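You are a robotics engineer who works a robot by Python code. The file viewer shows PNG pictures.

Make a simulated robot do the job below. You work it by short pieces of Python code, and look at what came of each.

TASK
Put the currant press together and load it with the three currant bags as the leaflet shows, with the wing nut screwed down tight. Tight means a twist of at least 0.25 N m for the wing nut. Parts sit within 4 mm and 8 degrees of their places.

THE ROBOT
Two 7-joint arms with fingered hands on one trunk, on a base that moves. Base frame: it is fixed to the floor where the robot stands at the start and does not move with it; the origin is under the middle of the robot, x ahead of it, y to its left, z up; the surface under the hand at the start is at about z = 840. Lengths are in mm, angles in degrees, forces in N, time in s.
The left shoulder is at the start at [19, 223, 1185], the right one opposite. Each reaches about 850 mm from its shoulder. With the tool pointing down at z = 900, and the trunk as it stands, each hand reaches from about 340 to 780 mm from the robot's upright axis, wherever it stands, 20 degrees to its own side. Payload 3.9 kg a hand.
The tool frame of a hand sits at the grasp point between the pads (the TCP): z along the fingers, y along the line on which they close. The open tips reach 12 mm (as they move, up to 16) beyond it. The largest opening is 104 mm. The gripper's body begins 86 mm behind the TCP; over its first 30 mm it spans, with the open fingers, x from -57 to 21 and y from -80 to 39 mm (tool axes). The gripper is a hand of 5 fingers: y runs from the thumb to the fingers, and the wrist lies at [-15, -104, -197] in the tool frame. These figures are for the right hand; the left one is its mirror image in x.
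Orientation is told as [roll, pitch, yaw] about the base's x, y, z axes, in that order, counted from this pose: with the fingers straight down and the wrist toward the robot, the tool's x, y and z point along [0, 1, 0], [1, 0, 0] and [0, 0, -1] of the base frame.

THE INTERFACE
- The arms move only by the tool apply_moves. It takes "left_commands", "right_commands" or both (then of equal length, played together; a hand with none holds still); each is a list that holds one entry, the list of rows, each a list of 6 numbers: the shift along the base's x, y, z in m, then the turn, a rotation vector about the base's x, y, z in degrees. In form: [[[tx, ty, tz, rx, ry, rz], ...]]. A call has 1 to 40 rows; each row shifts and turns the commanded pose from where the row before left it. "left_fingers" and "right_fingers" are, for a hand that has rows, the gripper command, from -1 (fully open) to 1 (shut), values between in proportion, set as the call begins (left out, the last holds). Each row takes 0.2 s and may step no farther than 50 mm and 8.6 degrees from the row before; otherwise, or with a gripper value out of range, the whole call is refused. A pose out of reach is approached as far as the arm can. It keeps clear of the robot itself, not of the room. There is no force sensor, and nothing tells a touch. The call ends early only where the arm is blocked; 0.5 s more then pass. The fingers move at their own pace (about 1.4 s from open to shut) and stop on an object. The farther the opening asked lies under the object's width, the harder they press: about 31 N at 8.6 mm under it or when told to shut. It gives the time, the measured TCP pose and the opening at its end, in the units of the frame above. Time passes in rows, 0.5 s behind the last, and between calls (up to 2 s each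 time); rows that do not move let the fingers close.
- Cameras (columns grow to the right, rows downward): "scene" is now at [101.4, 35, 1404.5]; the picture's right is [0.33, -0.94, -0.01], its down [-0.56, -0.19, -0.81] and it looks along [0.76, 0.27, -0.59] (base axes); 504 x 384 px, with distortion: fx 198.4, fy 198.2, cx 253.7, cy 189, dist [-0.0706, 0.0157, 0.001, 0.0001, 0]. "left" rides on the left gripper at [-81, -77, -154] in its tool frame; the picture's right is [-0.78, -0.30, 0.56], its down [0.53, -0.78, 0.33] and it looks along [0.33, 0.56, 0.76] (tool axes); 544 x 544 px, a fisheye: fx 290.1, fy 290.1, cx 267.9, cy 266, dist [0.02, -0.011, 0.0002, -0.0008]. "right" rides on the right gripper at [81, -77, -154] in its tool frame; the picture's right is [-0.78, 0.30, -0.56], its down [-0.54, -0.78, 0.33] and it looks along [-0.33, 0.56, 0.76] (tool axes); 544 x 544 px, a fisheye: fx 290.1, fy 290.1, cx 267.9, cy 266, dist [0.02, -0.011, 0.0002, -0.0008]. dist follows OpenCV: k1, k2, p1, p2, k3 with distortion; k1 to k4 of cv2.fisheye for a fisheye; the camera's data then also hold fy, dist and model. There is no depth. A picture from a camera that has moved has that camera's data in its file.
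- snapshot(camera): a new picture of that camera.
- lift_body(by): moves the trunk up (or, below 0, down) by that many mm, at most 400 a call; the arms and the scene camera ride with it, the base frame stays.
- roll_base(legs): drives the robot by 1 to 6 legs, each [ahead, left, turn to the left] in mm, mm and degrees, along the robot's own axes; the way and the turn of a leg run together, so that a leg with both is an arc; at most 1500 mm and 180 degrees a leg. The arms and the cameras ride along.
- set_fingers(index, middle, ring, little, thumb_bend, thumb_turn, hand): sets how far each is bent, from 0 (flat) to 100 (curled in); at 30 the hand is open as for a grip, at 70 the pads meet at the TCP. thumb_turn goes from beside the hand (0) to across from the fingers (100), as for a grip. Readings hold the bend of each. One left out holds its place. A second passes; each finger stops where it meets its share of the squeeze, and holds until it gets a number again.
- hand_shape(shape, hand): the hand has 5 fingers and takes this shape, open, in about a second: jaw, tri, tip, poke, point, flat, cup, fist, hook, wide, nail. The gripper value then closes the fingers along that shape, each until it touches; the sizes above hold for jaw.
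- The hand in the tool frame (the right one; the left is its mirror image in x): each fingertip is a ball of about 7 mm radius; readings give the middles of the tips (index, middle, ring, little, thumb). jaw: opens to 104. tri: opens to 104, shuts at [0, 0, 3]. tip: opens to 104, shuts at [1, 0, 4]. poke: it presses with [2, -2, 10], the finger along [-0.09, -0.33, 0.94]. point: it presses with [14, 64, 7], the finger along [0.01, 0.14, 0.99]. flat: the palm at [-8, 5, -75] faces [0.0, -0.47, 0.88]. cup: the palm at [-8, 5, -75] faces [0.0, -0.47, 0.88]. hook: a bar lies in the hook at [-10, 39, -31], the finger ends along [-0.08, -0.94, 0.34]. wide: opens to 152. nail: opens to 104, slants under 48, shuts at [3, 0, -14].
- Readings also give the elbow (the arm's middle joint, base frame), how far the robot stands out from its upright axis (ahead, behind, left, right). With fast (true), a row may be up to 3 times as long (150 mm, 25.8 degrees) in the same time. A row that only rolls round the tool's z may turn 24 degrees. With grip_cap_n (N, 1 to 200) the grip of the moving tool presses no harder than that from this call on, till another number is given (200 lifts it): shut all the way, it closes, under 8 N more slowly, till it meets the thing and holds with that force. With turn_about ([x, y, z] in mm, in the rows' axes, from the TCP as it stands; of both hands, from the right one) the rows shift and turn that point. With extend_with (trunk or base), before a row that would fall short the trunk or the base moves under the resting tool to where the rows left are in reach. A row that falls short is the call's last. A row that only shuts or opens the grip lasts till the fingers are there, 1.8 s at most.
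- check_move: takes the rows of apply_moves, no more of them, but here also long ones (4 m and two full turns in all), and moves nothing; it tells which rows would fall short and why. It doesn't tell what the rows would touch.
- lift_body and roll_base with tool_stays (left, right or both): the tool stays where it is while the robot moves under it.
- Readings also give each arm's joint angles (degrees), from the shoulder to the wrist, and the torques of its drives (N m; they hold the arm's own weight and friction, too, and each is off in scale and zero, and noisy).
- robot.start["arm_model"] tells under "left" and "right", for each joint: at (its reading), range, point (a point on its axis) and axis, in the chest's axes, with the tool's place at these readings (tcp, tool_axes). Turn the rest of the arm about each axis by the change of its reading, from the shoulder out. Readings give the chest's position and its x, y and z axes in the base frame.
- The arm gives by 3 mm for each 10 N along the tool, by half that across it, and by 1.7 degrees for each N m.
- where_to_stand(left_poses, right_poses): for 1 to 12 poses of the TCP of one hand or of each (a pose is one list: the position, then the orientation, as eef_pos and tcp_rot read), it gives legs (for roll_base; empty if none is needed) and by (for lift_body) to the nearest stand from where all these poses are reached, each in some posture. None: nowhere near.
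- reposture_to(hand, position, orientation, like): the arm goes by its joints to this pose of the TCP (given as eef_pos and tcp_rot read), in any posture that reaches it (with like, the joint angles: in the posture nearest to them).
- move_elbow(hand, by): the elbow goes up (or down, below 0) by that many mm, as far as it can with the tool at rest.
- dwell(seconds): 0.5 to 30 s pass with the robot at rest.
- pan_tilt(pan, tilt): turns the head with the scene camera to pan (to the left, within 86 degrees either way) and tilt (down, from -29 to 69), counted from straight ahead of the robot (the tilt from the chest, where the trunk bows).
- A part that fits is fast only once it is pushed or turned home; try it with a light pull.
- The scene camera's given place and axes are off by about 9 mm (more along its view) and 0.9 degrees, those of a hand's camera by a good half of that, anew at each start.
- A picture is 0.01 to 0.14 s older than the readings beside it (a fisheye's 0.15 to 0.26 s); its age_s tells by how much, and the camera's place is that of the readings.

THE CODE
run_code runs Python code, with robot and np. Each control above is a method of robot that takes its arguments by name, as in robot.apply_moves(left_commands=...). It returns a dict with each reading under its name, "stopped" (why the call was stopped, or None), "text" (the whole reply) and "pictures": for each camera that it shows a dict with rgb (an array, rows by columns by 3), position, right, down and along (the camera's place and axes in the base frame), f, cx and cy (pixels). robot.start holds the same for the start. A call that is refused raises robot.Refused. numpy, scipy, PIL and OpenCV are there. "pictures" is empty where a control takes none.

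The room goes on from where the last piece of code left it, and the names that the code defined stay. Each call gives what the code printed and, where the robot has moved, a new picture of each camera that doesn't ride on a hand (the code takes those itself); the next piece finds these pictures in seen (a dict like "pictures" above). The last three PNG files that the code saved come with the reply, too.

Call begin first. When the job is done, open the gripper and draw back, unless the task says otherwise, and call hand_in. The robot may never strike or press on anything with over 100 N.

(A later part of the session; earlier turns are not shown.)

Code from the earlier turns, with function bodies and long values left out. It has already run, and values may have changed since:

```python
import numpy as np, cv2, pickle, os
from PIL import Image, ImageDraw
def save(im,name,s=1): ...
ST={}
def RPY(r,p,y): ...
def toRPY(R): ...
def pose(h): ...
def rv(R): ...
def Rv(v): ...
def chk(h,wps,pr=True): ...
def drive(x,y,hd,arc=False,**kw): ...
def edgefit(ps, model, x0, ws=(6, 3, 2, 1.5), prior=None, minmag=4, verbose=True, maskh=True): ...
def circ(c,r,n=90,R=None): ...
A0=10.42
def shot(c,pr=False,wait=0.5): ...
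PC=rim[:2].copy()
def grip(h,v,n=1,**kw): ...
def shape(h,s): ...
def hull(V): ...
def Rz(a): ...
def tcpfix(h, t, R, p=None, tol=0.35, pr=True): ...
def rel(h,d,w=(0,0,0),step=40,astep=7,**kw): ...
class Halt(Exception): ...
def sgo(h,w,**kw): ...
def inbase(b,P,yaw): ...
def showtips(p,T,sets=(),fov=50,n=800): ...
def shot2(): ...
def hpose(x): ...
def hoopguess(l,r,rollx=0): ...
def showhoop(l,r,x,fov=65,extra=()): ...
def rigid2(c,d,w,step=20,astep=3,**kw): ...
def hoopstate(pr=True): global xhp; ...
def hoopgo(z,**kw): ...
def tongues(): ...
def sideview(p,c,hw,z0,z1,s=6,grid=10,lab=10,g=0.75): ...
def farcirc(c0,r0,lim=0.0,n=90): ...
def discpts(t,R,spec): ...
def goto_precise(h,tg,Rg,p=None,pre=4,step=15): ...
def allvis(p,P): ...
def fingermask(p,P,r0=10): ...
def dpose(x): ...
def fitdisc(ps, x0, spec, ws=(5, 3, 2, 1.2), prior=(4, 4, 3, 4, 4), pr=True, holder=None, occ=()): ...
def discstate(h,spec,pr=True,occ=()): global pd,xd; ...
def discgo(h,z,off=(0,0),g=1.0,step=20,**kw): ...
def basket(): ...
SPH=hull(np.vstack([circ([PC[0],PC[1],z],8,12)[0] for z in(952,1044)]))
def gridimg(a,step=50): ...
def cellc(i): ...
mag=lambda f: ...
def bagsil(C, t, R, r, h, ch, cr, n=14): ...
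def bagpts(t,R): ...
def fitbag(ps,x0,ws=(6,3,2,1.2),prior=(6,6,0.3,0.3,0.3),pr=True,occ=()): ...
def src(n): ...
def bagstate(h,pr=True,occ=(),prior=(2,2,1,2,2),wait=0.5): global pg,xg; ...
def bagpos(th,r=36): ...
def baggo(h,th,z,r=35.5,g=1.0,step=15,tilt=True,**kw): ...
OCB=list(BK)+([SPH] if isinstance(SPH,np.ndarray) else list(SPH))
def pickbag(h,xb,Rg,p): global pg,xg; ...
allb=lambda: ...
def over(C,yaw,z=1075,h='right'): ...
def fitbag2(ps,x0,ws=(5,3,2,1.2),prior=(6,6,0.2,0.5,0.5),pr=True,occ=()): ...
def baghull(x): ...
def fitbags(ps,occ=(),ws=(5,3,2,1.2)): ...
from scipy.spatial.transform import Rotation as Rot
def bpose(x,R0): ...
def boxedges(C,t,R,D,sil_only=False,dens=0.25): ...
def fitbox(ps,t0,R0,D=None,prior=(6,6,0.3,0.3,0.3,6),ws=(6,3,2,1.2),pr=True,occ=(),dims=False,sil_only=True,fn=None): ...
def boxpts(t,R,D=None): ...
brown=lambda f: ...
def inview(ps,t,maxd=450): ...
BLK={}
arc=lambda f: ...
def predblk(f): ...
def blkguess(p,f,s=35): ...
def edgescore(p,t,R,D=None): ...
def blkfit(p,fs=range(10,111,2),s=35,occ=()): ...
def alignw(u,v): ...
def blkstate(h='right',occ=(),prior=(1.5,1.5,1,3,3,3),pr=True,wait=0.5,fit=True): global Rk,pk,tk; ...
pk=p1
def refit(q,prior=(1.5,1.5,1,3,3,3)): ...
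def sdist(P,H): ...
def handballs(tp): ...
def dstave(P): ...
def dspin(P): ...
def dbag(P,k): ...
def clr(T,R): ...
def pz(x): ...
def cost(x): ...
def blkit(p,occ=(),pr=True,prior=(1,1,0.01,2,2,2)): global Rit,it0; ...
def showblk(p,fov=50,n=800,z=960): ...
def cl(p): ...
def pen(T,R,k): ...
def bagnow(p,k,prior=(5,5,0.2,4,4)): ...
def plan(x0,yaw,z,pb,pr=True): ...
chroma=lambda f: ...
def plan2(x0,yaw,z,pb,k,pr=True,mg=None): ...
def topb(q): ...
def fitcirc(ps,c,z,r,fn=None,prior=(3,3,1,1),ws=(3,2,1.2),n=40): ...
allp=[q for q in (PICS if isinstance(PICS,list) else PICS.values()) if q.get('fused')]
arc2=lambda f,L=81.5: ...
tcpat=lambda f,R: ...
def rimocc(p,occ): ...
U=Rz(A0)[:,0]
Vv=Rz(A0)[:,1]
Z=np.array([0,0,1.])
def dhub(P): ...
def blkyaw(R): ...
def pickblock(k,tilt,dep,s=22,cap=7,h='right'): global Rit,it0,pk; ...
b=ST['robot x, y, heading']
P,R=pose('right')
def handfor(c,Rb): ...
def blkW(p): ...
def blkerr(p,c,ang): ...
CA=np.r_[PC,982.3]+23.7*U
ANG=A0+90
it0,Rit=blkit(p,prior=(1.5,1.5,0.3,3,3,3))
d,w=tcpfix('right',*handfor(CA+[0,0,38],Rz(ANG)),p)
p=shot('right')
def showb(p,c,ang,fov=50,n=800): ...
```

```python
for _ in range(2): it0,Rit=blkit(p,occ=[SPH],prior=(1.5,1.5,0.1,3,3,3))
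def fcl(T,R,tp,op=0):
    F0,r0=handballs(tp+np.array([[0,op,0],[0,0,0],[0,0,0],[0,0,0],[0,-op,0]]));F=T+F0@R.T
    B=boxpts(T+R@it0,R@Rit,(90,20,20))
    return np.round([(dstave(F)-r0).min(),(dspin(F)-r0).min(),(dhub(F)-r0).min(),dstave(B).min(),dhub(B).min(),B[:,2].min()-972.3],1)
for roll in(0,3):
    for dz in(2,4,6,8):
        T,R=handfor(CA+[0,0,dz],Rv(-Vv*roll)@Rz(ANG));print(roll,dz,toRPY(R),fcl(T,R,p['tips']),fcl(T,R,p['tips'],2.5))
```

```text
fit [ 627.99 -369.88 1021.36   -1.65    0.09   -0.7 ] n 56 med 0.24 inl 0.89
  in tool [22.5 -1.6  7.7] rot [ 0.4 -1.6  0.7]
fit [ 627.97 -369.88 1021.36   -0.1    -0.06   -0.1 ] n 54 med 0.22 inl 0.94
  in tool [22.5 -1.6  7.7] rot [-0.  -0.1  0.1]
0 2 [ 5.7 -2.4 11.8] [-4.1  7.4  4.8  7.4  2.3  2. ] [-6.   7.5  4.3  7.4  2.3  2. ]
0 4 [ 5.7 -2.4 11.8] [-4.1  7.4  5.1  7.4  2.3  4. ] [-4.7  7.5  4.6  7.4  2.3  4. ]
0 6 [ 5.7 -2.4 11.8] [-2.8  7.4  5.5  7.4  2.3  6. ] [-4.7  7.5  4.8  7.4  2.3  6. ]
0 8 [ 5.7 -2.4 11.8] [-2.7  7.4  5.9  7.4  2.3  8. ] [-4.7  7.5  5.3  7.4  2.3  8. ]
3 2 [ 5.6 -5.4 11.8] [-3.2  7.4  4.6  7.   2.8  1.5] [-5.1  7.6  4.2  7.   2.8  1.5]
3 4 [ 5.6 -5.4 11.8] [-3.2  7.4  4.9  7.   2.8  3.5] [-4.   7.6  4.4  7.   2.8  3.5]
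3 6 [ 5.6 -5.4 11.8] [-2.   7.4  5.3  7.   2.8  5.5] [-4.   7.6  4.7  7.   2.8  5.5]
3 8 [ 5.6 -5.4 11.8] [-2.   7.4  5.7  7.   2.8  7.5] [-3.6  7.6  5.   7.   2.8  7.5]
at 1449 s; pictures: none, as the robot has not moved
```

```python
def edgepose(c,ang,side,roll,dz,droop=0):
    # block rolled about its inner bottom edge; side=unit vector from spindle to block
    a=Rz(ang)[:,0];ax=np.cross(side,Z);D=Rv(ax*roll);e=c-10*side-10*Z
    cc=e+D@(c-e)+[0,0,dz];Rb=D@Rz(ang)
    if droop:
        D2=Rv(np.cross(Z,a)*droop);f=c+45*a-10*Z+[0,0,dz];cc=f+D2@(cc-f);Rb=D2@Rb
    return handfor(cc,Rb)
for roll in(5,10,15):
    for dz,dr in((1,0),(1,4),(4,0),(4,4)):
        T,R=edgepose(CA,ANG,U,roll,dz,dr);print(roll,dz,dr,toRPY(R),T,fcl(T,R,p['tips']),fcl(T,R,p['tips'],2.5))
```

```text
5 1 0 [ 5.6 -7.4 11.8] [ 634.2 -394.3  989.8] [-1.9  7.5  4.2  7.4  1.8  1. ] [-3.7  7.9  4.   7.4  1.8  1. ]
5 1 4 [ 1.5 -7.3 12.3] [ 633.9 -393.   994.5] [0.1 5.3 3.8 7.  2.3 1. ] [-1.5  5.8  3.3  7.   2.3  1. ]
5 4 0 [ 5.6 -7.4 11.8] [ 634.2 -394.3  992.8] [-1.6  7.5  4.6  7.4  2.3  4. ] [-2.7  7.9  4.2  7.4  2.3  4. ]
5 4 4 [ 1.5 -7.3 12.3] [ 633.9 -393.   997.5] [0.5 5.3 4.5 7.  2.3 4. ] [-1.1  5.8  3.9  7.   2.3  4. ]
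10 1 0 [  5.5 -12.4  11.8] [ 632.7 -394.5  990.6] [0.6 7.8 3.9 7.6 1.5 1. ] [-1.1  8.5  3.9  7.6  1.5  1. ]
10 1 4 [  1.4 -12.3  12.7] [ 632.5 -393.2  995.3] [2.7 5.8 3.3 7.5 2.3 1. ] [0.8 6.5 3.  7.5 2.3 1. ]
10 4 0 [  5.5 -12.4  11.8] [ 632.7 -394.5  993.6] [1.4 7.8 4.2 7.6 2.3 4. ] [-0.6  8.5  4.   7.6  2.3  4. ]
10 4 4 [  1.4 -12.3  12.7] [ 632.5 -393.2  998.3] [2.7 5.8 4.1 7.5 2.3 4. ] [2.  6.5 3.5 7.5 2.3 4. ]
15 1 0 [  5.3 -17.4  11.8] [ 631.2 -394.8  991.4] [3.2 8.4 3.8 7.9 1.1 1. ] [1.8 8.7 3.9 7.9 1.1 1. ]
15 1 4 [  1.1 -17.3  13.1] [ 630.9 -393.4  996.1] [5.2 6.5 3.  7.7 2.3 1. ] [3.3 7.4 2.8 7.7 2.3 1. ]
15 4 0 [  5.3 -17.4  11.8] [ 631.2 -394.8  994.4] [3.7 8.4 4.  7.9 2.3 4. ] [1.8 8.7 3.9 7.9 2.3 4. ]
15 4 4 [  1.1 -17.3  13.1] [ 630.9 -393.4  999.1] [5.2 6.5 3.7 7.7 2.3 4. ] [4.5 7.4 3.3 7.7 2.3 4. ]
at 1449 s; pictures: none, as the robot has not moved
```

```python
def lowerblk(c,ang,side,roll,droop,dzs=(20,8,1),h='right',p=None,occ=None):
    global it0,Rit
    for dz in dzs:
        T,R=edgepose(c,ang,side,roll,dz,droop);d,w=tcpfix(h,T,R,p,pr=False)
        g=1 if np.hypot(*d[:2])>3 else 0.7
        rel(h,d*[g,g,1],w,step=6,astep=3)
        p=shot(h);i_,R_=blkit(p,occ=occ or OCB,prior=(1,1,0.1,2,2,2),pr=False);it0,Rit=i_,R_;blkerr(p,c,ang);print('   ',fcl(p['tv'],p['Rv'],p['tips']),p['tv']-T)
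    return p
p=lowerblk(CA,ANG,U,9,3,p=p)
save(showb(p,CA,ANG),'a')
```

```text
in tool [22.4 -1.8  7.7] rot [ 0.9 -0.1  0. ]
   blk u -1.0 v -0.6 z 1005.6 rpy [-8.2  3.   0.5] tips [[-0.0, 14.0, 4.0], [0.0, -16.0, 3.0]]
    [ 6.7  7.5 13.   6.3  3.8 19.6] [ 1.2 -1.  -0.5]
  in tool [22.4 -1.9  7.6] rot [-0.  -0.2  0.1]
   blk u -2.5 v 0.8 z 995.2 rpy [-8.8  3.1 -0.2] tips [[-0.0, 14.0, 4.0], [0.0, -16.0, 3.0]]
    [4.1 6.1 5.1 7.8 1.4 9.1] [-0.7  0.1  1.1]
  in tool [22.4 -1.9  7.7] rot [0.4 0.  0.1]
   blk u -2.3 v 0.3 z 985.7 rpy [-8.9  3.4 -0.3] tips [[-0.0, 14.0, 4.0], [0.0, -16.0, 3.0]]
    [ 1.8  6.6  3.4  8.1  1.6 -0.7] [-0.7 -0.4 -1.2]
at 1453 s; pictures: scene, a.png
```

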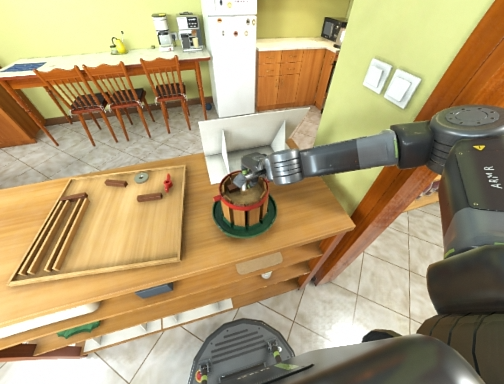

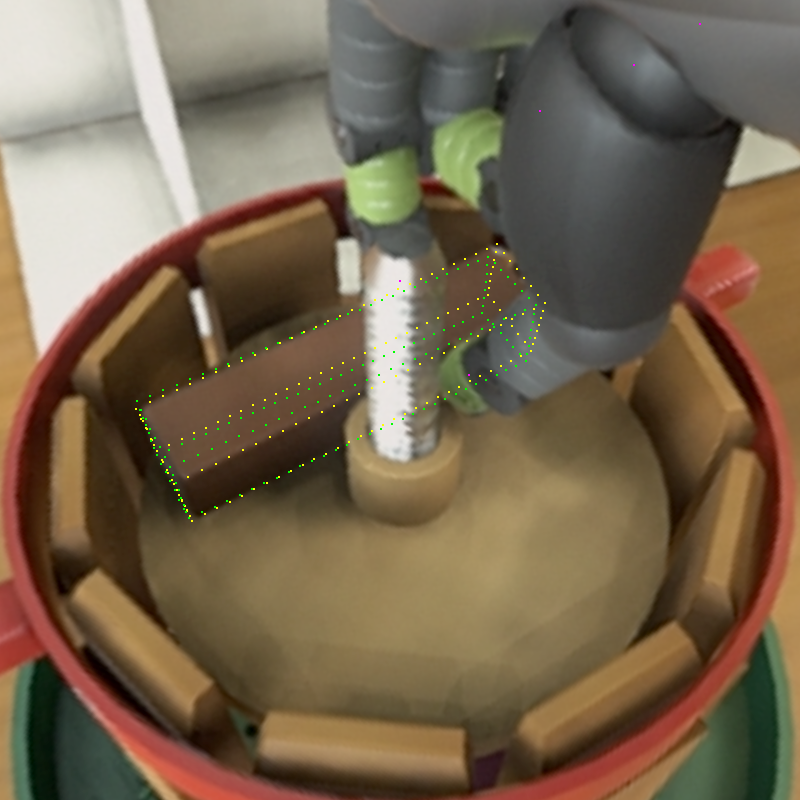

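```python
PLACED={}
def release_measure(k,c,ang,v=0.5,h='right',extra=None):
    grip(h,v)
    p0=shot(h)
    rel(h,[0,0,14],step=5);rel(h,[0,0,50],step=15)
    p1=shot(h);ps=[p0,p1]
    yaw=toRPY(p1['Rv'])[2]
    w=[(np.r_[p1['tv'][:2],1090],RPY(0,0,yaw)),over(PC if extra is None else extra,yaw,1090)]
    if chk(h,w): sgo(h,w,step=25);ps.append(shot(h))
    oc=OCB+[hull(boxpts(*PLACED[j])) for j in PLACED if j!=k and PLACED[j][0][2]>c[2]-5]+[hull(discpts(np.r_[PC,972.3],np.eye(3),[(0,11.5),(19,11.5)]))]
    t,R=fitbox(ps[1:],c,Rz(ang),prior=(4,4,1,1,1,5),ws=(5,3,2,1.2),occ=oc,sil_only=True);PLACED[k]=(t,R)
    sp=edgefit(ps[-1:],lambda x,p:circ([x[0],x[1],1043],4.75,40),PC,ws=(2,1.2),prior=(3,3),maskh=False,verbose=False)
    e=t-np.r_[PC,0];print('PLACED u %.1f v %.1f z %.1f'%(e@U,e@Vv,t[2]),Rot.from_matrix(Rz(-ang)@R).as_euler('xyz',degrees=True),'spindle seen at u,v',(np.r_[sp-PC,0]@U).round(1),(np.r_[sp-PC,0]@Vv).round(1))
    save(Image.fromarray(np.hstack([np.array(showtips(q,np.r_[PC,990],[(boxpts(t,R),(0,255,0))],fov=42,n=600)) for q in ps])),'a')
release_measure(0,CA,ANG)
```

```text
grip right 0.5 open 24.9 tips [[0.2, 20.7, 4.1], [-8.0, -3.2, -49.7], [-25.1, -6.6, -57.4], [-36.6, -7.7, -64.4], [-0.2, -22.2, 3.1]] [59.0, 95.0, 97.0, 98.0, 60.0, 100.0]
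fit [ 628.89 -373.03  982.2    -0.32   -0.16    0.58] n 95 med 0.24 inl 0.84
PLACED u 22.9 v -1.3 z 982.2 [-0.1  0.3  0.6] spindle seen at u,v -0.2 -0.1
at 1461 s; pictures: scene, a.png
```

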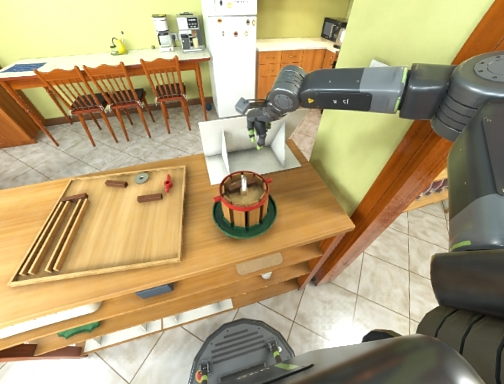

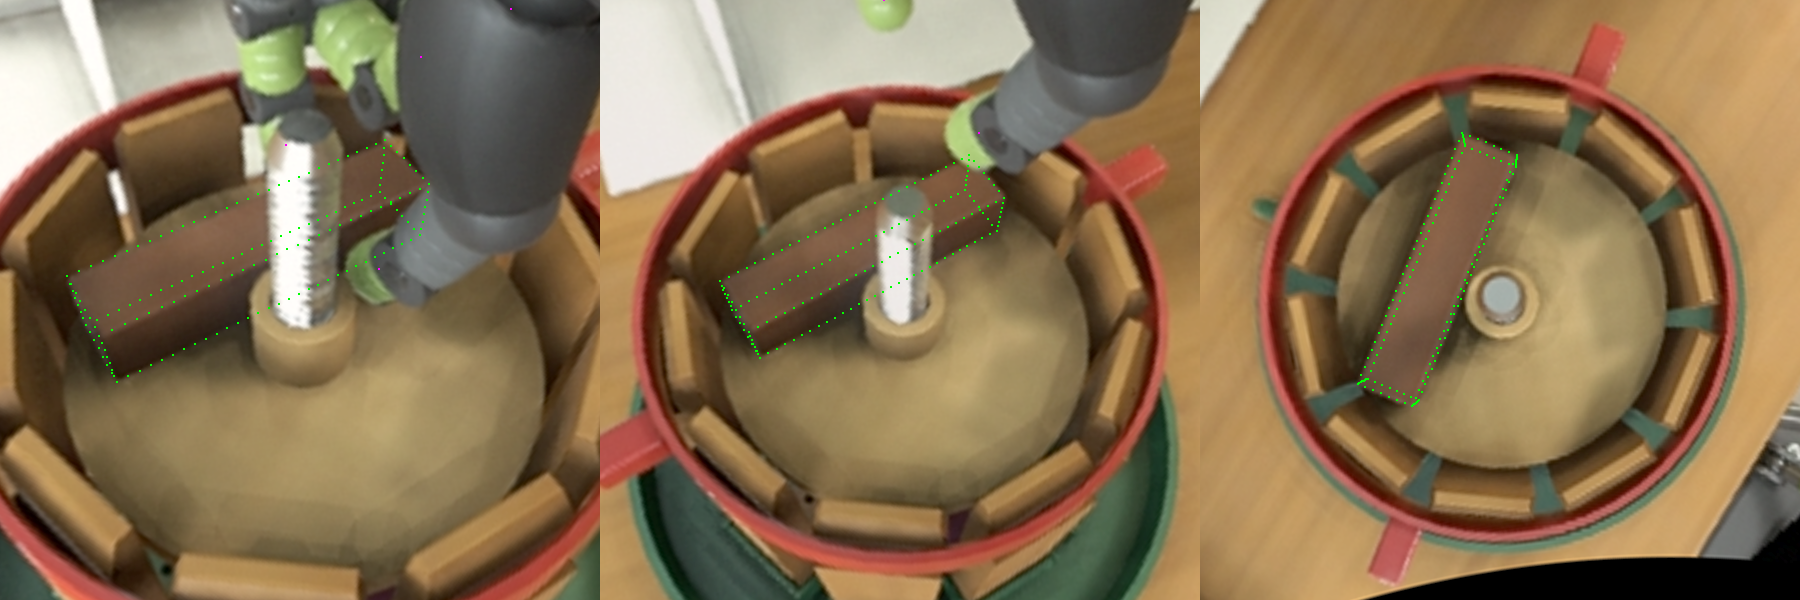

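```python
grip('right',0.3)
b=ST['robot x, y, heading']
sgo('right',[inbase(b,(460,-150,1100),0)],step=30)
drive(124,120,4)
p=pickblock(1,3,6.5,cap=9)
```

```text
grip right 0.3 open 34.2 tips [[0.0, 25.0, 4.0], [-8.7, -3.7, -46.9], [-24.7, -7.0, -55.6], [-37.1, -8.1, -62.1], [0.0, -25.9, 3.5]] [55.0, 93.0, 95.0, 96.0, 56.0, 100.0]
base [129.3 114.8   3.7] stop None
fit [767.73 -36.02 858.26   0.02  -0.21  -0.55] n 75 med 0.26 inl 0.97
block [767.7 -36.  858.3] -4.284502433822368
fix [ -3.01  -0.58 -50.77] [ 0.11 -0.04 -0.73]
fix [ 1.3  -0.76 -2.77] [ 0.15 -0.   -0.23]
fit [767.98 -35.6  858.16   0.02  -0.45   0.15] n 73 med 0.21 inl 0.95
err [0.3 0.2 0.4]
grip right 1 open 14.3 tips [[0.4, 12.7, 4.8], [-8.7, -3.6, -50.5], [-25.2, -6.7, -58.2], [-36.0, -8.5, -63.8], [0.1, -17.6, 2.3]] [64.0, 95.0, 97.0, 98.0, 62.0, 100.0]
grip right 1 open 13.5 tips [[0.4, 11.6, 3.6], [-8.7, -2.6, -55.9], [-25.3, -4.9, -62.5], [-37.1, -6.4, -68.0], [0.1, -16.7, 2.7]] [65.0, 99.0, 100.0, 100.0, 63.0, 100.0]
fit [765.84 -35.59 858.27  -0.31  -1.03   0.36] n 61 med 0.15 inl 0.95
in tool [22.1 -2.5  6.8]
fit [764.09 -36.32 880.6   -4.26   3.93  -2.28] n 53 med 0.42 inl 0.79
  in tool [22.6 -2.8  6.9] rot [ 3.6 -4.4  2.5]
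held [764.1 -36.3 880.6] [ 2.1  4.7 84.1]
at 1477 s; pictures: scene, a.png
```

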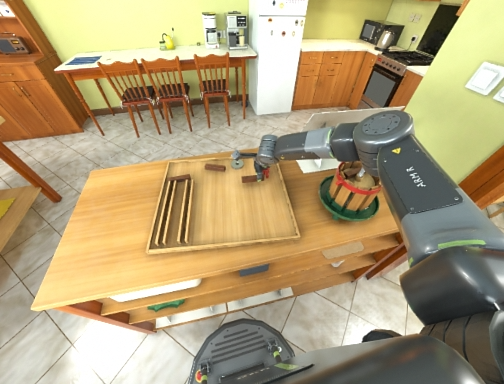

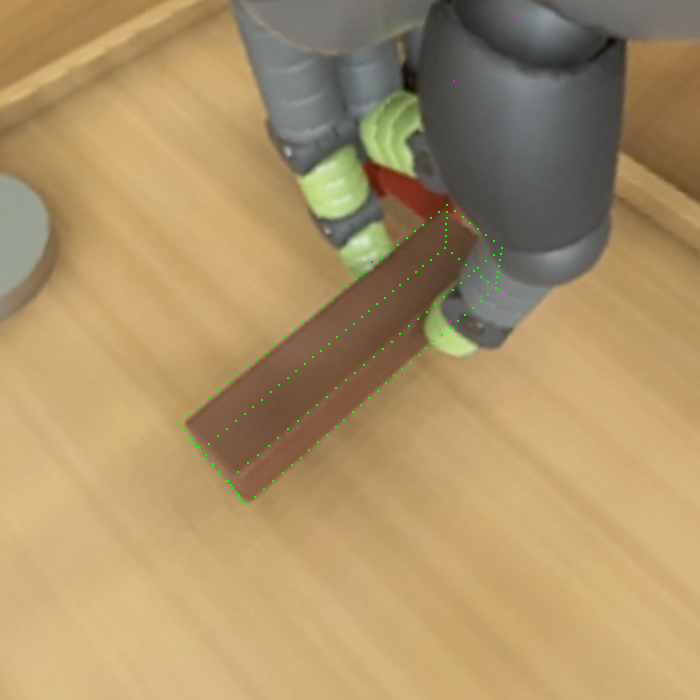

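```python
def refit(p,occ=(),n=2):
    global it0,Rit
    for _ in range(n): it0,Rit=blkit(p,occ=occ,prior=(1.5,1.5,0.15,3,3,3),pr=False)
grip('right',1,grip_cap_n=11)
p=shot('right');refit(p)
rel('right',[0,0,60],step=20)
b=ST['robot x, y, heading']
P,R=pose('right')
sgo('right',[(np.array([700,-40,1050.]),R),(inbase(b,(450,-90,1100),0)[0],Rz(10)@R)],step=25,astep=4)
drive(115,-250,0)
CB=np.r_[PC,982.3]-24.2*U
p=shot('right');refit(p)
w=[handfor(CB+[0,0,95],Rz(ANG))];print(toRPY(w[0][1]),chk('right',w+[edgepose(CB,ANG,-U,9,0,3)]))
for roll in(5,9,13):
    T,R=edgepose(CB,ANG,-U,roll,1,3);print(roll,toRPY(R),T,fcl(T,R,p['tips']),fcl(T,R,p['tips'],2.5))
sgo('right',w,step=20,astep=4)
p=shot('right');refit(p);blkerr(p,CB,ANG)
save(showb(p,CB,ANG,fov=60),'a')
```

```text
grip right 1 open 11.9 tips [[0.8, 13.2, 4.6], [-9.6, -2.4, -57.8], [-24.6, -4.5, -64.9], [-36.9, -4.6, -69.7], [0.1, -16.7, 2.7]] [64.0, 100.0, 100.0, 100.0, 63.0, 100.0]
  in tool [22.4 -2.8  7. ] rot [ 1.5 -2.   1.1]
  in tool [22.2 -2.9  7. ] rot [ 1.4 -2.3  1.2]
base [ 111.7 -246.3    0. ] stop None
  in tool [22.2 -2.9  7. ] rot [-0.3 -1.2  0.5]
  in tool [22.4 -2.9  7.1] rot [-0.5 -0.9  0.3]
[10.9 -1.7 15.4] True
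5 [ 8.3  3.5 15.2] [ 592.3 -401.   990. ] [-0.1  5.3  0.6  7.   2.8  1. ] [-2.1  5.3  0.6  7.   2.8  1. ]
9 [ 8.7  7.5 15.1] [ 593.2 -400.8  990.3] [1.8 5.4 0.7 7.1 2.8 1. ] [-0.2  5.5  0.7  7.1  2.8  1. ]
13 [ 9.  11.5 14.9] [ 594.1 -400.7  990.5] [3.6 5.6 0.8 7.3 2.8 1. ] [1.8 5.6 0.8 7.3 2.8 1. ]
  in tool [22.7 -2.7  7.1] rot [-3.9  3.  -2.9]
  in tool [23.  -2.6  7.2] rot [ 0.1  2.1 -1.1]
   blk u 0.9 v -1.0 z 1078.3 rpy [-4.3 -5.4  3.3] tips [[1.0, 13.0, 5.0], [0.0, -17.0, 3.0]]
at 1488 s; pictures: scene, a.png
```

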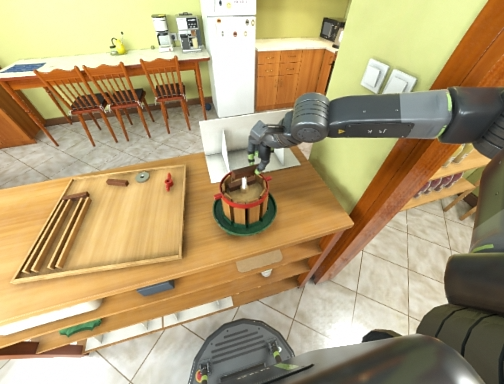

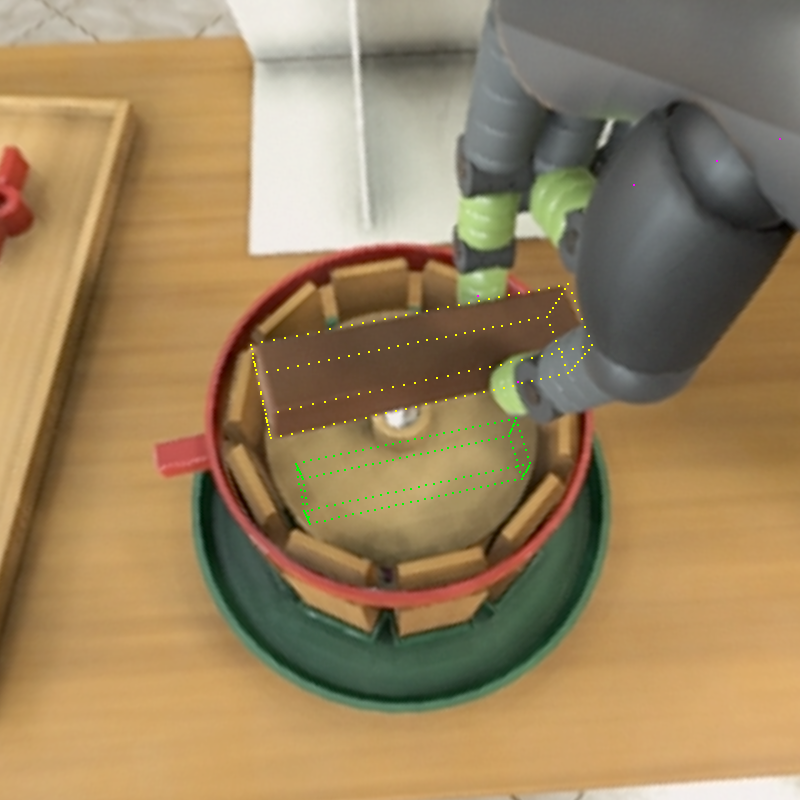

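```python
def sqfit(p,occ=(),pr=True):
    global it0,Rit
    a=Rit[:,0].copy();a[1]=0;a/=np.linalg.norm(a);Rit=Rv(alignw(Rit[:,0],a))@Rit
    it0,Rit=blkit(p,occ=occ,prior=(1.5,1.5,0.15,3,3,0.25),pr=False)
    if pr:print('   in-hand droop %.1f yaw %.1f'%(np.degrees(np.arctan2(Rit[2,0],Rit[0,0])),np.degrees(np.arcsin(Rit[1,0]))))
def lowerblk(c,ang,side,roll,droop,dzs=(20,8,1),h='right',p=None,occ=None):
    for dz in dzs:
        T,R=edgepose(c,ang,side,roll,dz,droop);d,w=tcpfix(h,T,R,p,pr=False)
        g=1 if np.hypot(*d[:2])>3 else 0.7
        rel(h,d*[g,g,1],w,step=6 if dz<25 else 12,astep=3)
        p=shot(h);sqfit(p,occ=OCB if occ is None else occ);blkerr(p,c,ang);print('   ',fcl(p['tv'],p['Rv'],p['tips']),p['tv']-T)
    return p
for q in allp[-1:]:pass
sqfit(p);sqfit(p);blkerr(p,CB,ANG)
p=lowerblk(CB,ANG,-U,9,3,dzs=(45,22),p=p)
save(showb(p,CB,ANG),'a')
```

```text
in tool [23.9 -2.4  7.4] rot [-0.5  3.4  0.1]
   in-hand droop 2.2 yaw 0.1
  in tool [23.9 -2.4  7.4] rot [0.  0.1 0.1]
   in-hand droop 2.1 yaw 0.1
   blk u 1.0 v -0.2 z 1078.2 rpy [-4.9 -8.9  5.1] tips [[1.0, 13.0, 5.0], [0.0, -17.0, 3.0]]
  in tool [22.3 -1.9  7.4] rot [ 4.5  1.9 -0.6]
   in-hand droop 0.2 yaw -0.7
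   blk u 1.1 v -1.2 z 1030.4 rpy [13.5  1.2  0.8] tips [[1.0, 13.0, 5.0], [0.0, -17.0, 3.0]]
    [29.   7.3 33.8 15.4 27.1 45.1] [-0.8 -0.3 -0.6]
  in tool [22.4 -2.5  7.5] rot [-3.9 -3.3  0.6]
   in-hand droop 3.4 yaw 0.7
   blk u 1.3 v 0.9 z 1008.1 rpy [ 5.2  6.4 -1. ] tips [[1.0, 13.0, 5.0], [0.0, -17.0, 3.0]]
    [10.5  5.4 14.3  6.9  6.  20. ] [0.2 0.1 0. ]
at 1493 s; pictures: scene, a.png
```

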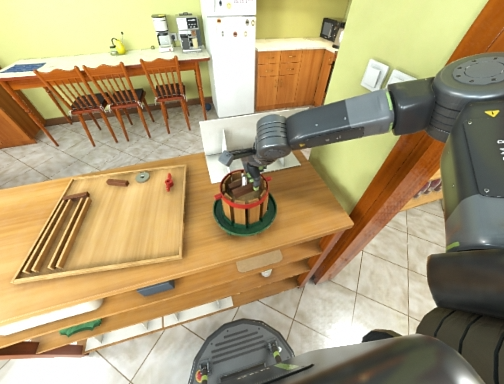

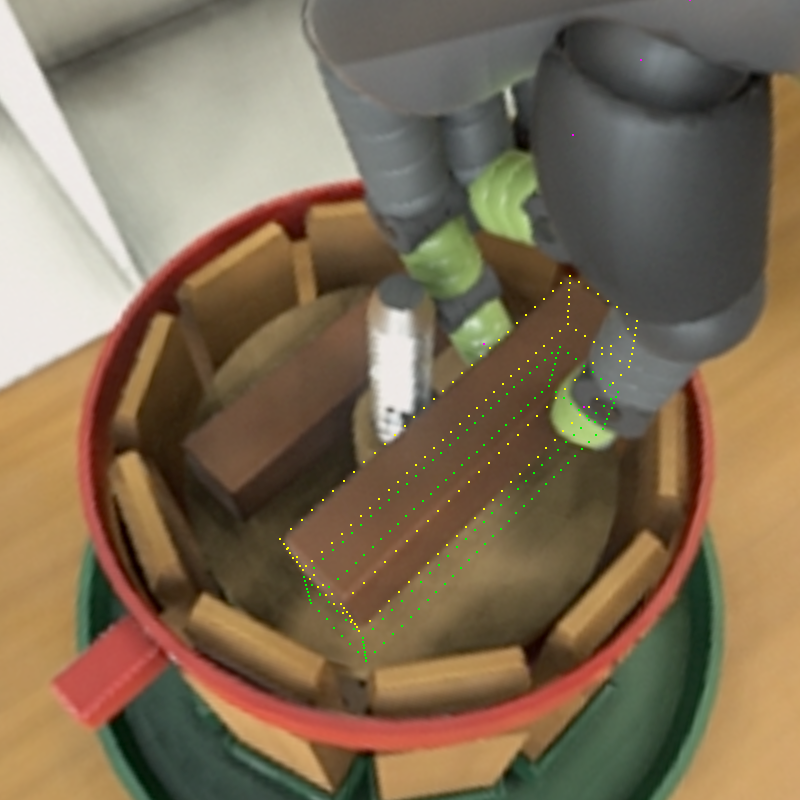

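```python
Rit=Rv(np.array([3.9,3.3,-0.6])*0.4)@Rit;it0=np.array([22.5,-2.3,7.3]);print(rv(Rit@np.array([[1,0,0],[0,-1,0],[0,0,-1.]]).T))
def lower2(c,ang,side,roll,droop,dzs,p,h='right'):
    for dz in dzs:
        T,R=edgepose(c,ang,side,roll,dz,droop);d,w=tcpfix(h,T,R,p,pr=False)
        rel(h,d*[0.7,0.7,1],w,step=5,astep=3)
        p=shot(h);blkit(p,occ=OCB,prior=(1,1,0.1,2,2,0.5),pr=False);blkerr(p,c,ang);print('   ',fcl(p['tv'],p['Rv'],p['tips']),p['tv']-T)
    return p
p=lower2(CB,ANG,-U,9,3,(9,1.5),p)
save(showb(p,CB,ANG),'a')
```

```text
[-1.  -2.1  0.3]
  in tool [22.6 -2.5  7.3] rot [-1.5 -1.9  0.3]
   blk u 0.7 v 2.0 z 994.4 rpy [ 8.7  2.9 -0.1] tips [[1.0, 13.0, 5.0], [0.0, -17.0, 3.0]]
    [7.  4.4 3.  5.6 3.7 8.5] [-1.3  1.1 -0.7]
  in tool [22.4 -2.7  7.4] rot [-1.2 -1.2 -0.1]
   blk u 0.8 v -1.0 z 989.1 rpy [ 9.3  2.7 -0. ] tips [[1.0, 13.0, 5.0], [0.0, -17.0, 3.0]]
    [3.7 7.5 3.6 5.7 3.6 3.2] [-0.5 -1.8  1.4]
at 1496 s; pictures: scene, a.png
```

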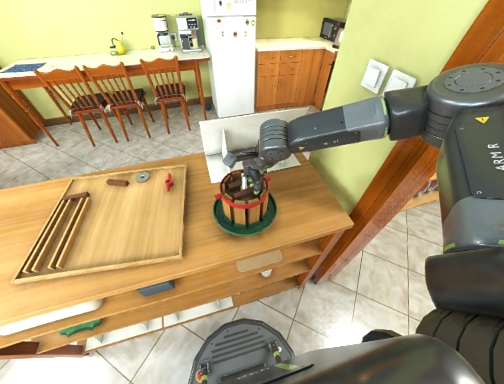

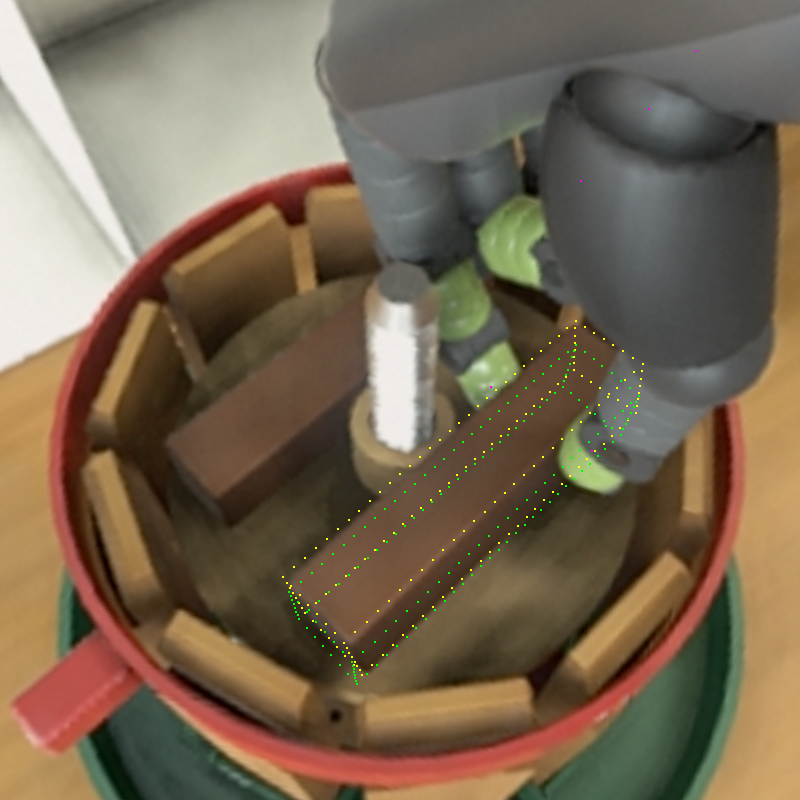

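```python
rel('right',0.6*U+0.9*Vv-2.3*Z)
p=shot('right');blkerr(p,CB,ANG)
release_measure(1,CB,ANG)
```

```text
blk u 1.9 v 0.9 z 986.6 rpy [ 9.2  2.7 -0. ] tips [[1.0, 13.0, 5.0], [0.0, -17.0, 3.0]]
grip right 0.5 open 27.4 tips [[0.1, 21.0, 4.1], [-9.1, -2.9, -48.9], [-24.9, -7.3, -54.9], [-37.3, -8.4, -62.3], [-0.1, -21.0, 3.4]] [59.0, 94.0, 96.0, 97.0, 60.0, 100.0]
fit [ 583.89 -380.13  981.72    0.39   -1.01    4.75] n 96 med 0.19 inl 0.94
PLACED u -22.6 v -0.1 z 981.7 [-1.1 -0.2  4.8] spindle seen at u,v -0.3 0.9
at 1504 s; pictures: scene, a.png
```

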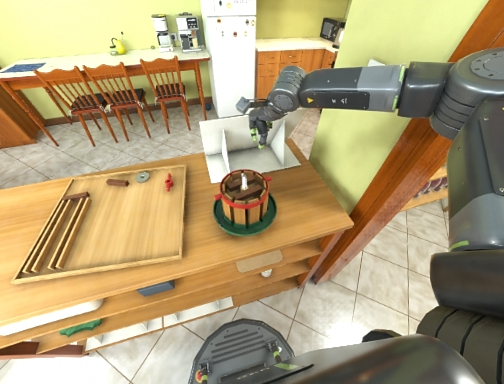

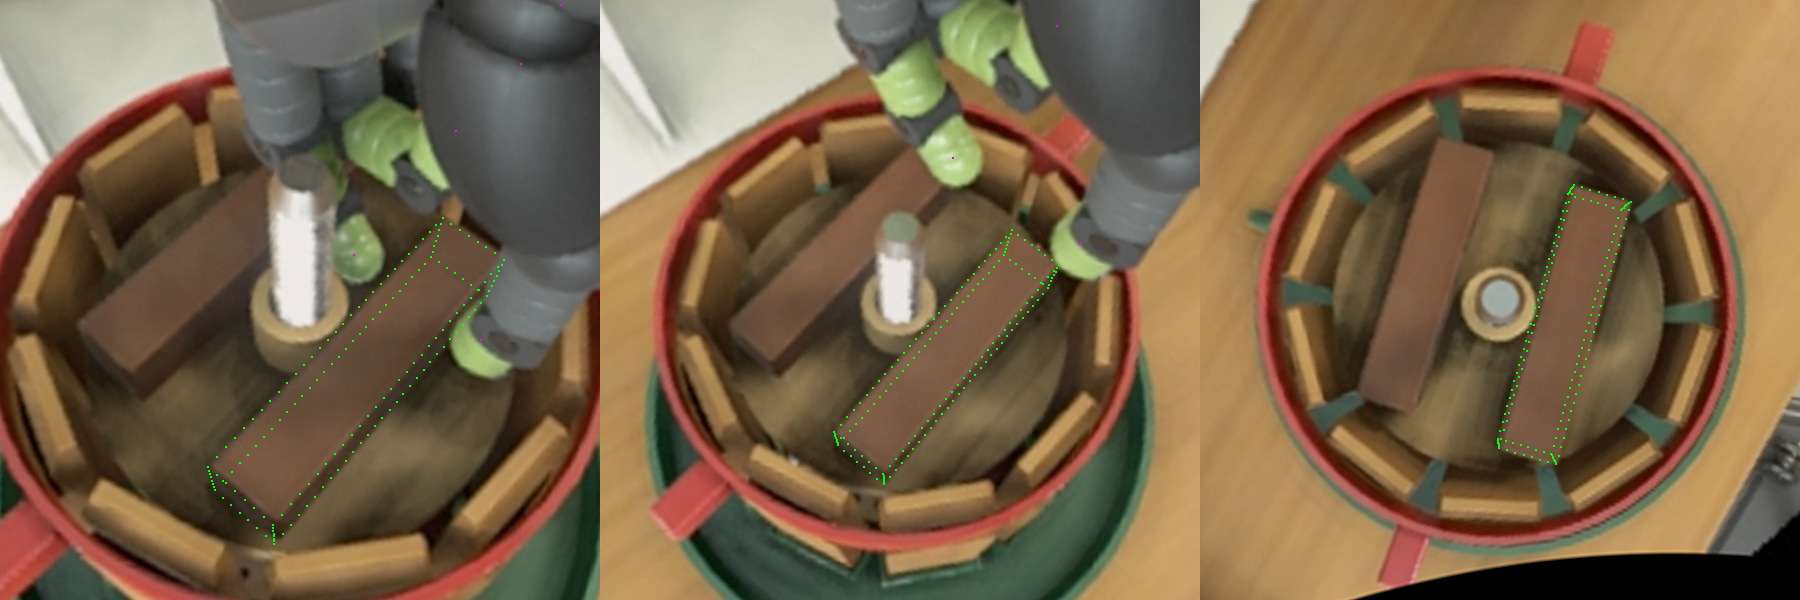

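```python
shape('right','poke')
p=shot('right');print(p['tips'])
save(showtips(p,p['tv']+p['Rv']@[0,0,-15],fov=55,n=700),'a')
```

```text
poke 0.3 [[2.9, 3.1, 3.6], [-8.4, -2.7, -44.8], [-24.4, -6.6, -48.6], [-38.8, -8.9, -55.2], [9.6, -0.1, -38.9]] [71.0, 91.0, 91.0, 92.0, 100.0, 97.0]
[[  2.5   0.8   3. ]
 [ -8.9  -4.5 -46.7]
 [-25.3  -6.4 -54.4]
 [-37.4  -8.6 -60.2]
 [  6.   -2.4 -40.9]]
at 1506 s; pictures: scene, a.png
```

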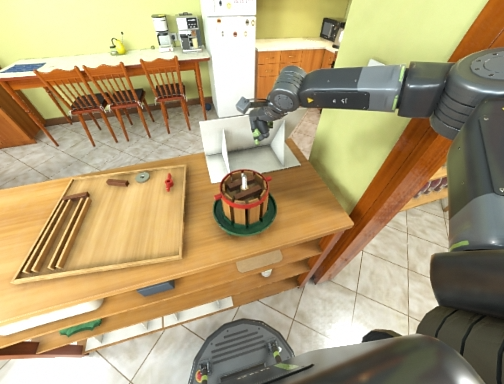

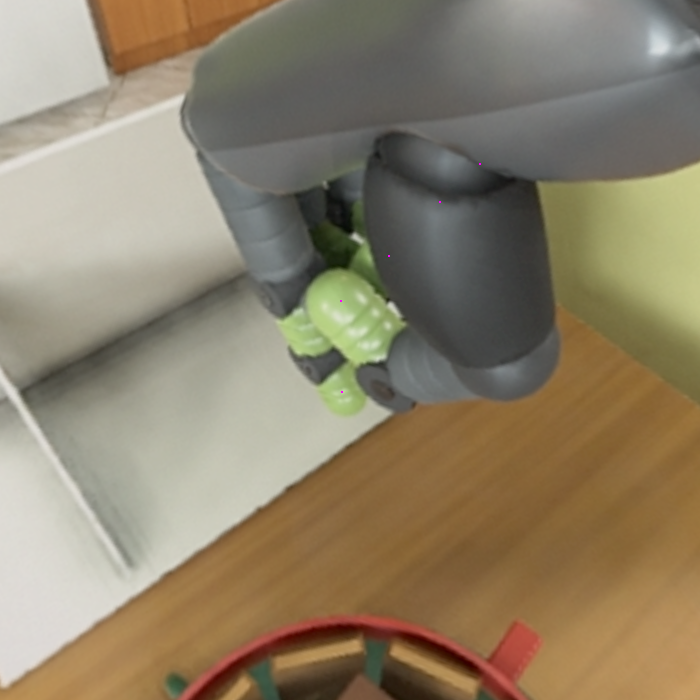

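```python
Rg=RPY(0,0,A0);tip=np.array([2.5,1.2,3.3])
at=lambda u,v,z:np.r_[PC,z]+u*U+v*Vv-Rg@tip
sgo('right',[(at(1,-32,1070),Rg),(at(1,-32,1005),Rg)],step=20)
p=shot('right');d,w=tcpfix('right',at(0.8,-32,996),Rg,p);rel('right',d*[0.8,0.8,1],w)
p=shot('right');d,w=tcpfix('right',at(0.5,-32,986.5),Rg,p);rel('right',d*[0.7,0.7,1],step=4)
def tipuv(p):
    q=p['tv']+p['Rv']@tip-np.r_[PC,0];return np.round([q@U,q@Vv,q[2]],1)
def fitplaced(ps,k,ang):
    oc=OCB+[hull(boxpts(*PLACED[j])) for j in PLACED if j!=k and PLACED[j][0][2]>PLACED[k][0][2]-5]+[hull(discpts(np.r_[PC,972.3],np.eye(3),[(0,11.5),(19,11.5)]))]
    t,R=fitbox(ps,*PLACED[k],prior=(4,4,0.3,0.3,0.3,5),ws=(5,3,2,1.2),occ=oc,sil_only=True,pr=False);PLACED[k]=(t,R)
    e=t-np.r_[PC,0];print('block',k,'u %.1f v %.1f z %.1f'%(e@U,e@Vv,t[2]),Rot.from_matrix(Rz(-ang)@R).as_euler('xyz',degrees=True))
p=shot('right');print(tipuv(p));fitplaced([p],1,ANG)
rel('right',(-4.5-tipuv(p)[0])*U,step=1.5)
p=shot('right');print(tipuv(p));fitplaced([p],1,ANG)
save(showtips(p,np.r_[PC,990],[(boxpts(*PLACED[1]),(0,255,0))],fov=45),'a')
```

```text
fix [-0.46  1.07 -8.25] [-0.13 -0.23 -0.23]
fix [-0.69 -1.09 -8.64] [0.05 0.3  0.29]
[  1.2 -34.2 987.4]
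block 1 u -22.2 v -1.0 z 981.8 [-1.1 -0.1  4.9]
[ -4.2 -33.  986.2]
block 1 u -23.3 v -0.0 z 981.8 [-1.1 -0.1  2.3]
at 1513 s; pictures: scene, a.png
```

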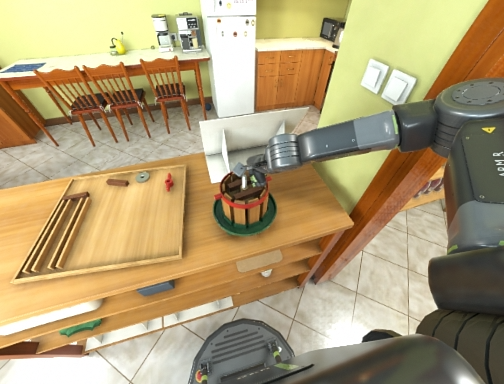

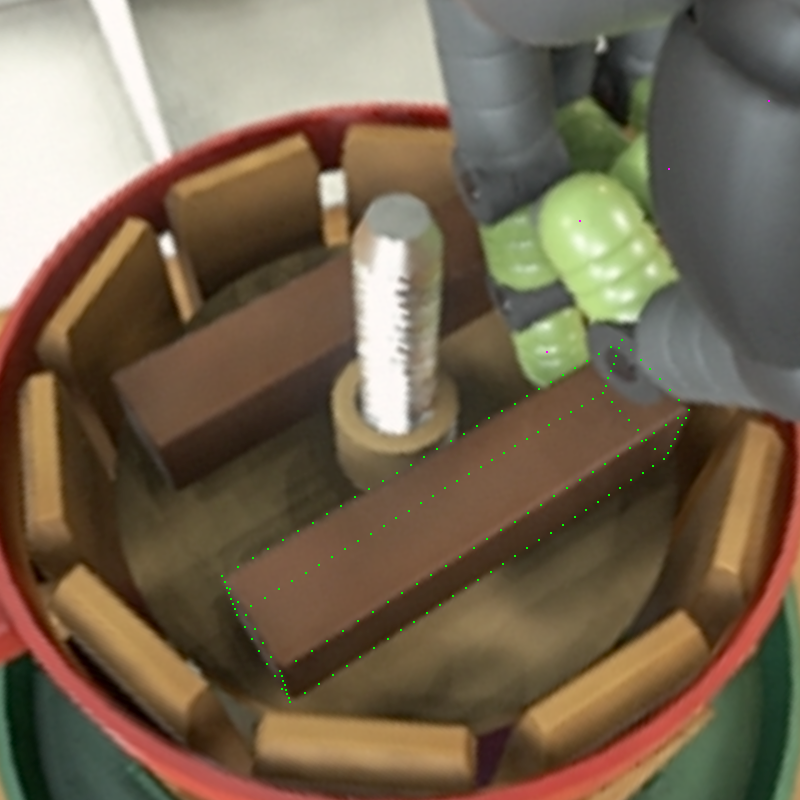

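```python
rel('right',-1.0*U)
p=shot('right');print(tipuv(p))
rel('right',3*U);rel('right',[0,0,90],step=15)
p1=shot('right')
sgo('right',[over(PC,-10,1090)],step=25);p2=shot('right')
for k in(0,1):fitplaced([p1,p2],k,ANG)
save(Image.fromarray(np.hstack([np.array(showtips(q,np.r_[PC,990],[(boxpts(*PLACED[k]),(0,255,0)) for k in PLACED],fov=42,n=600)) for q in(p1,p2)])),'a')
shape('right','tip');grip('right',0.3)
b=ST['robot x, y, heading']
sgo('right',[inbase(b,(460,-150,1100),-5)],step=30)
drive(124,420,10)
for k in(2,3):
    t,R=BLK[k];y=blkyaw(R);R0=RPY(0,0,y);tg=np.r_[t[:2],865]-23*R0[:,0];print(k,y,chk('right',[(tg+[0,0,50],R0),(tg-[0,0,3],R0)]))
```

```text
[ -4.8 -33.1 986.3]
block 0 u 25.9 v -0.2 z 982.4 [-0.2  0.3  4.5]
block 1 u -23.7 v -0.4 z 981.9 [-1.1 -0.1  1.7]
tip 96.1 [[0.3, 57.7, 2.7], [-8.9, -4.5, -46.7], [-25.3, -6.4, -54.4], [-37.0, -9.1, -61.0], [0.3, -56.1, 3.2]] [31.0, 93.0, 95.0, 96.0, 35.0, 98.0]
grip right 0.3 open 32.6 tips [[0.4, 24.0, 4.2], [-9.2, -3.8, -48.1], [-25.3, -6.4, -54.4], [-36.2, -8.3, -61.9], [-1.0, -24.9, 3.6]] [56.0, 93.0, 95.0, 96.0, 57.0, 100.0]
base [129.8 411.7   9.5] stop None
right hand would fall short: row 2 (row 2: the arm is stretched; short by 15.0 mm and 0.0 degrees; the last pose is in reach with the trunk moved by -150.0 mm; with extend_with the robot looks for a place from which the rows are in reach)
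2 -20.905565017293796 False
3 4.689405263863989 True
at 1528 s; pictures: scene, a.png
```

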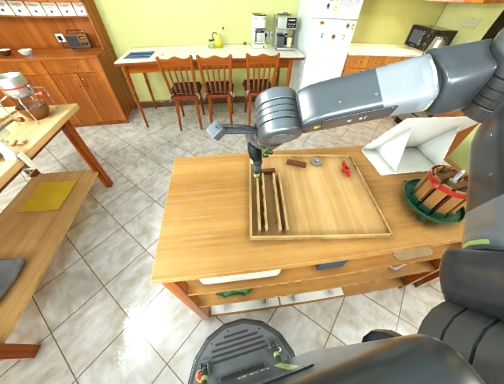

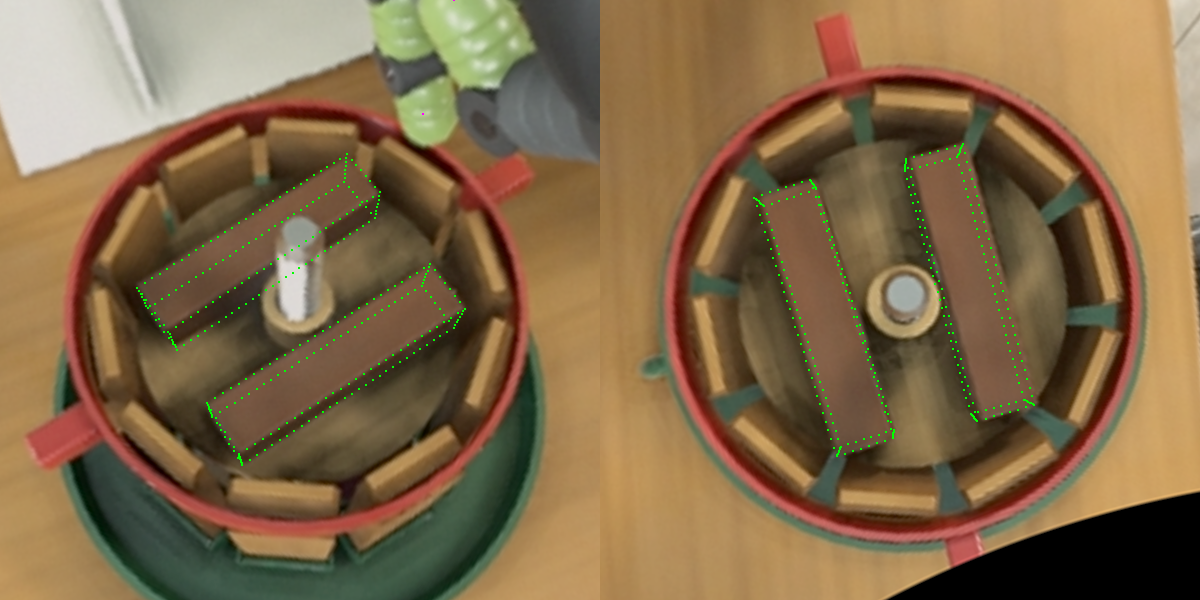

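```python
drive(122,-250,0)
shape('right','poke')
Rg=Rv(-Vv*10)@RPY(0,0,A0)
at=lambda u,v,z:np.r_[PC,z]+u*U+v*Vv-Rg@tip
sgo('right',[(at(47,-27,1085),Rg),(at(47,-27,1015),Rg)],step=20)
p=shot('right');print(p['tips']);fitplaced([p],0,ANG)
d,w=tcpfix('right',at(46.5,-27,1004),Rg,p);rel('right',d*[0.8,0.8,1],w)
p=shot('right');d,w=tcpfix('right',at(46.3,-27,995),Rg,p);rel('right',d*[0.7,0.7,1],step=4)
p=shot('right');print(tipuv(p));fitplaced([p],0,ANG)
rel('right',(41.8-tipuv(p)[0])*U+(995-tipuv(p)[2])*Z,step=1.5)
p=shot('right');print(tipuv(p));fitplaced([p],0,ANG)
save(showtips(p,np.r_[PC,990],[(boxpts(*PLACED[0]),(0,255,0))],fov=45),'a')
```

```text
base [ 122.8 -250.3   -0.5] stop None
poke 0.2 [[1.8, 3.0, 4.6], [-8.8, -2.8, -44.1], [-25.0, -6.2, -48.3], [-37.8, -8.9, -56.5], [11.2, 2.0, -38.3]] [70.0, 91.0, 91.0, 93.0, 100.0, 93.0]
[[  3.4  -0.3   3.5]
 [ -8.8  -3.5 -47.4]
 [-24.8  -6.7 -54.7]
 [-37.9  -8.3 -62. ]
 [  7.   -2.5 -41.3]]
block 0 u 26.8 v -0.7 z 982.3 [-0.3  0.3  3.4]
fix [ -0.68  -0.29 -10.85] [-0.05  0.12 -0.09]
fix [-0.51 -0.38 -9.08] [-0.07  0.13 -0.03]
[ 47.  -27.1 995. ]
block 0 u 26.4 v -0.1 z 982.1 [-0.5  0.3  3.4]
[ 41.5 -26.8 995.6]
block 0 u 24.4 v 0.5 z 982.1 [-0.5  0.3 -0.1]
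at 1541 s; pictures: scene, a.png
```

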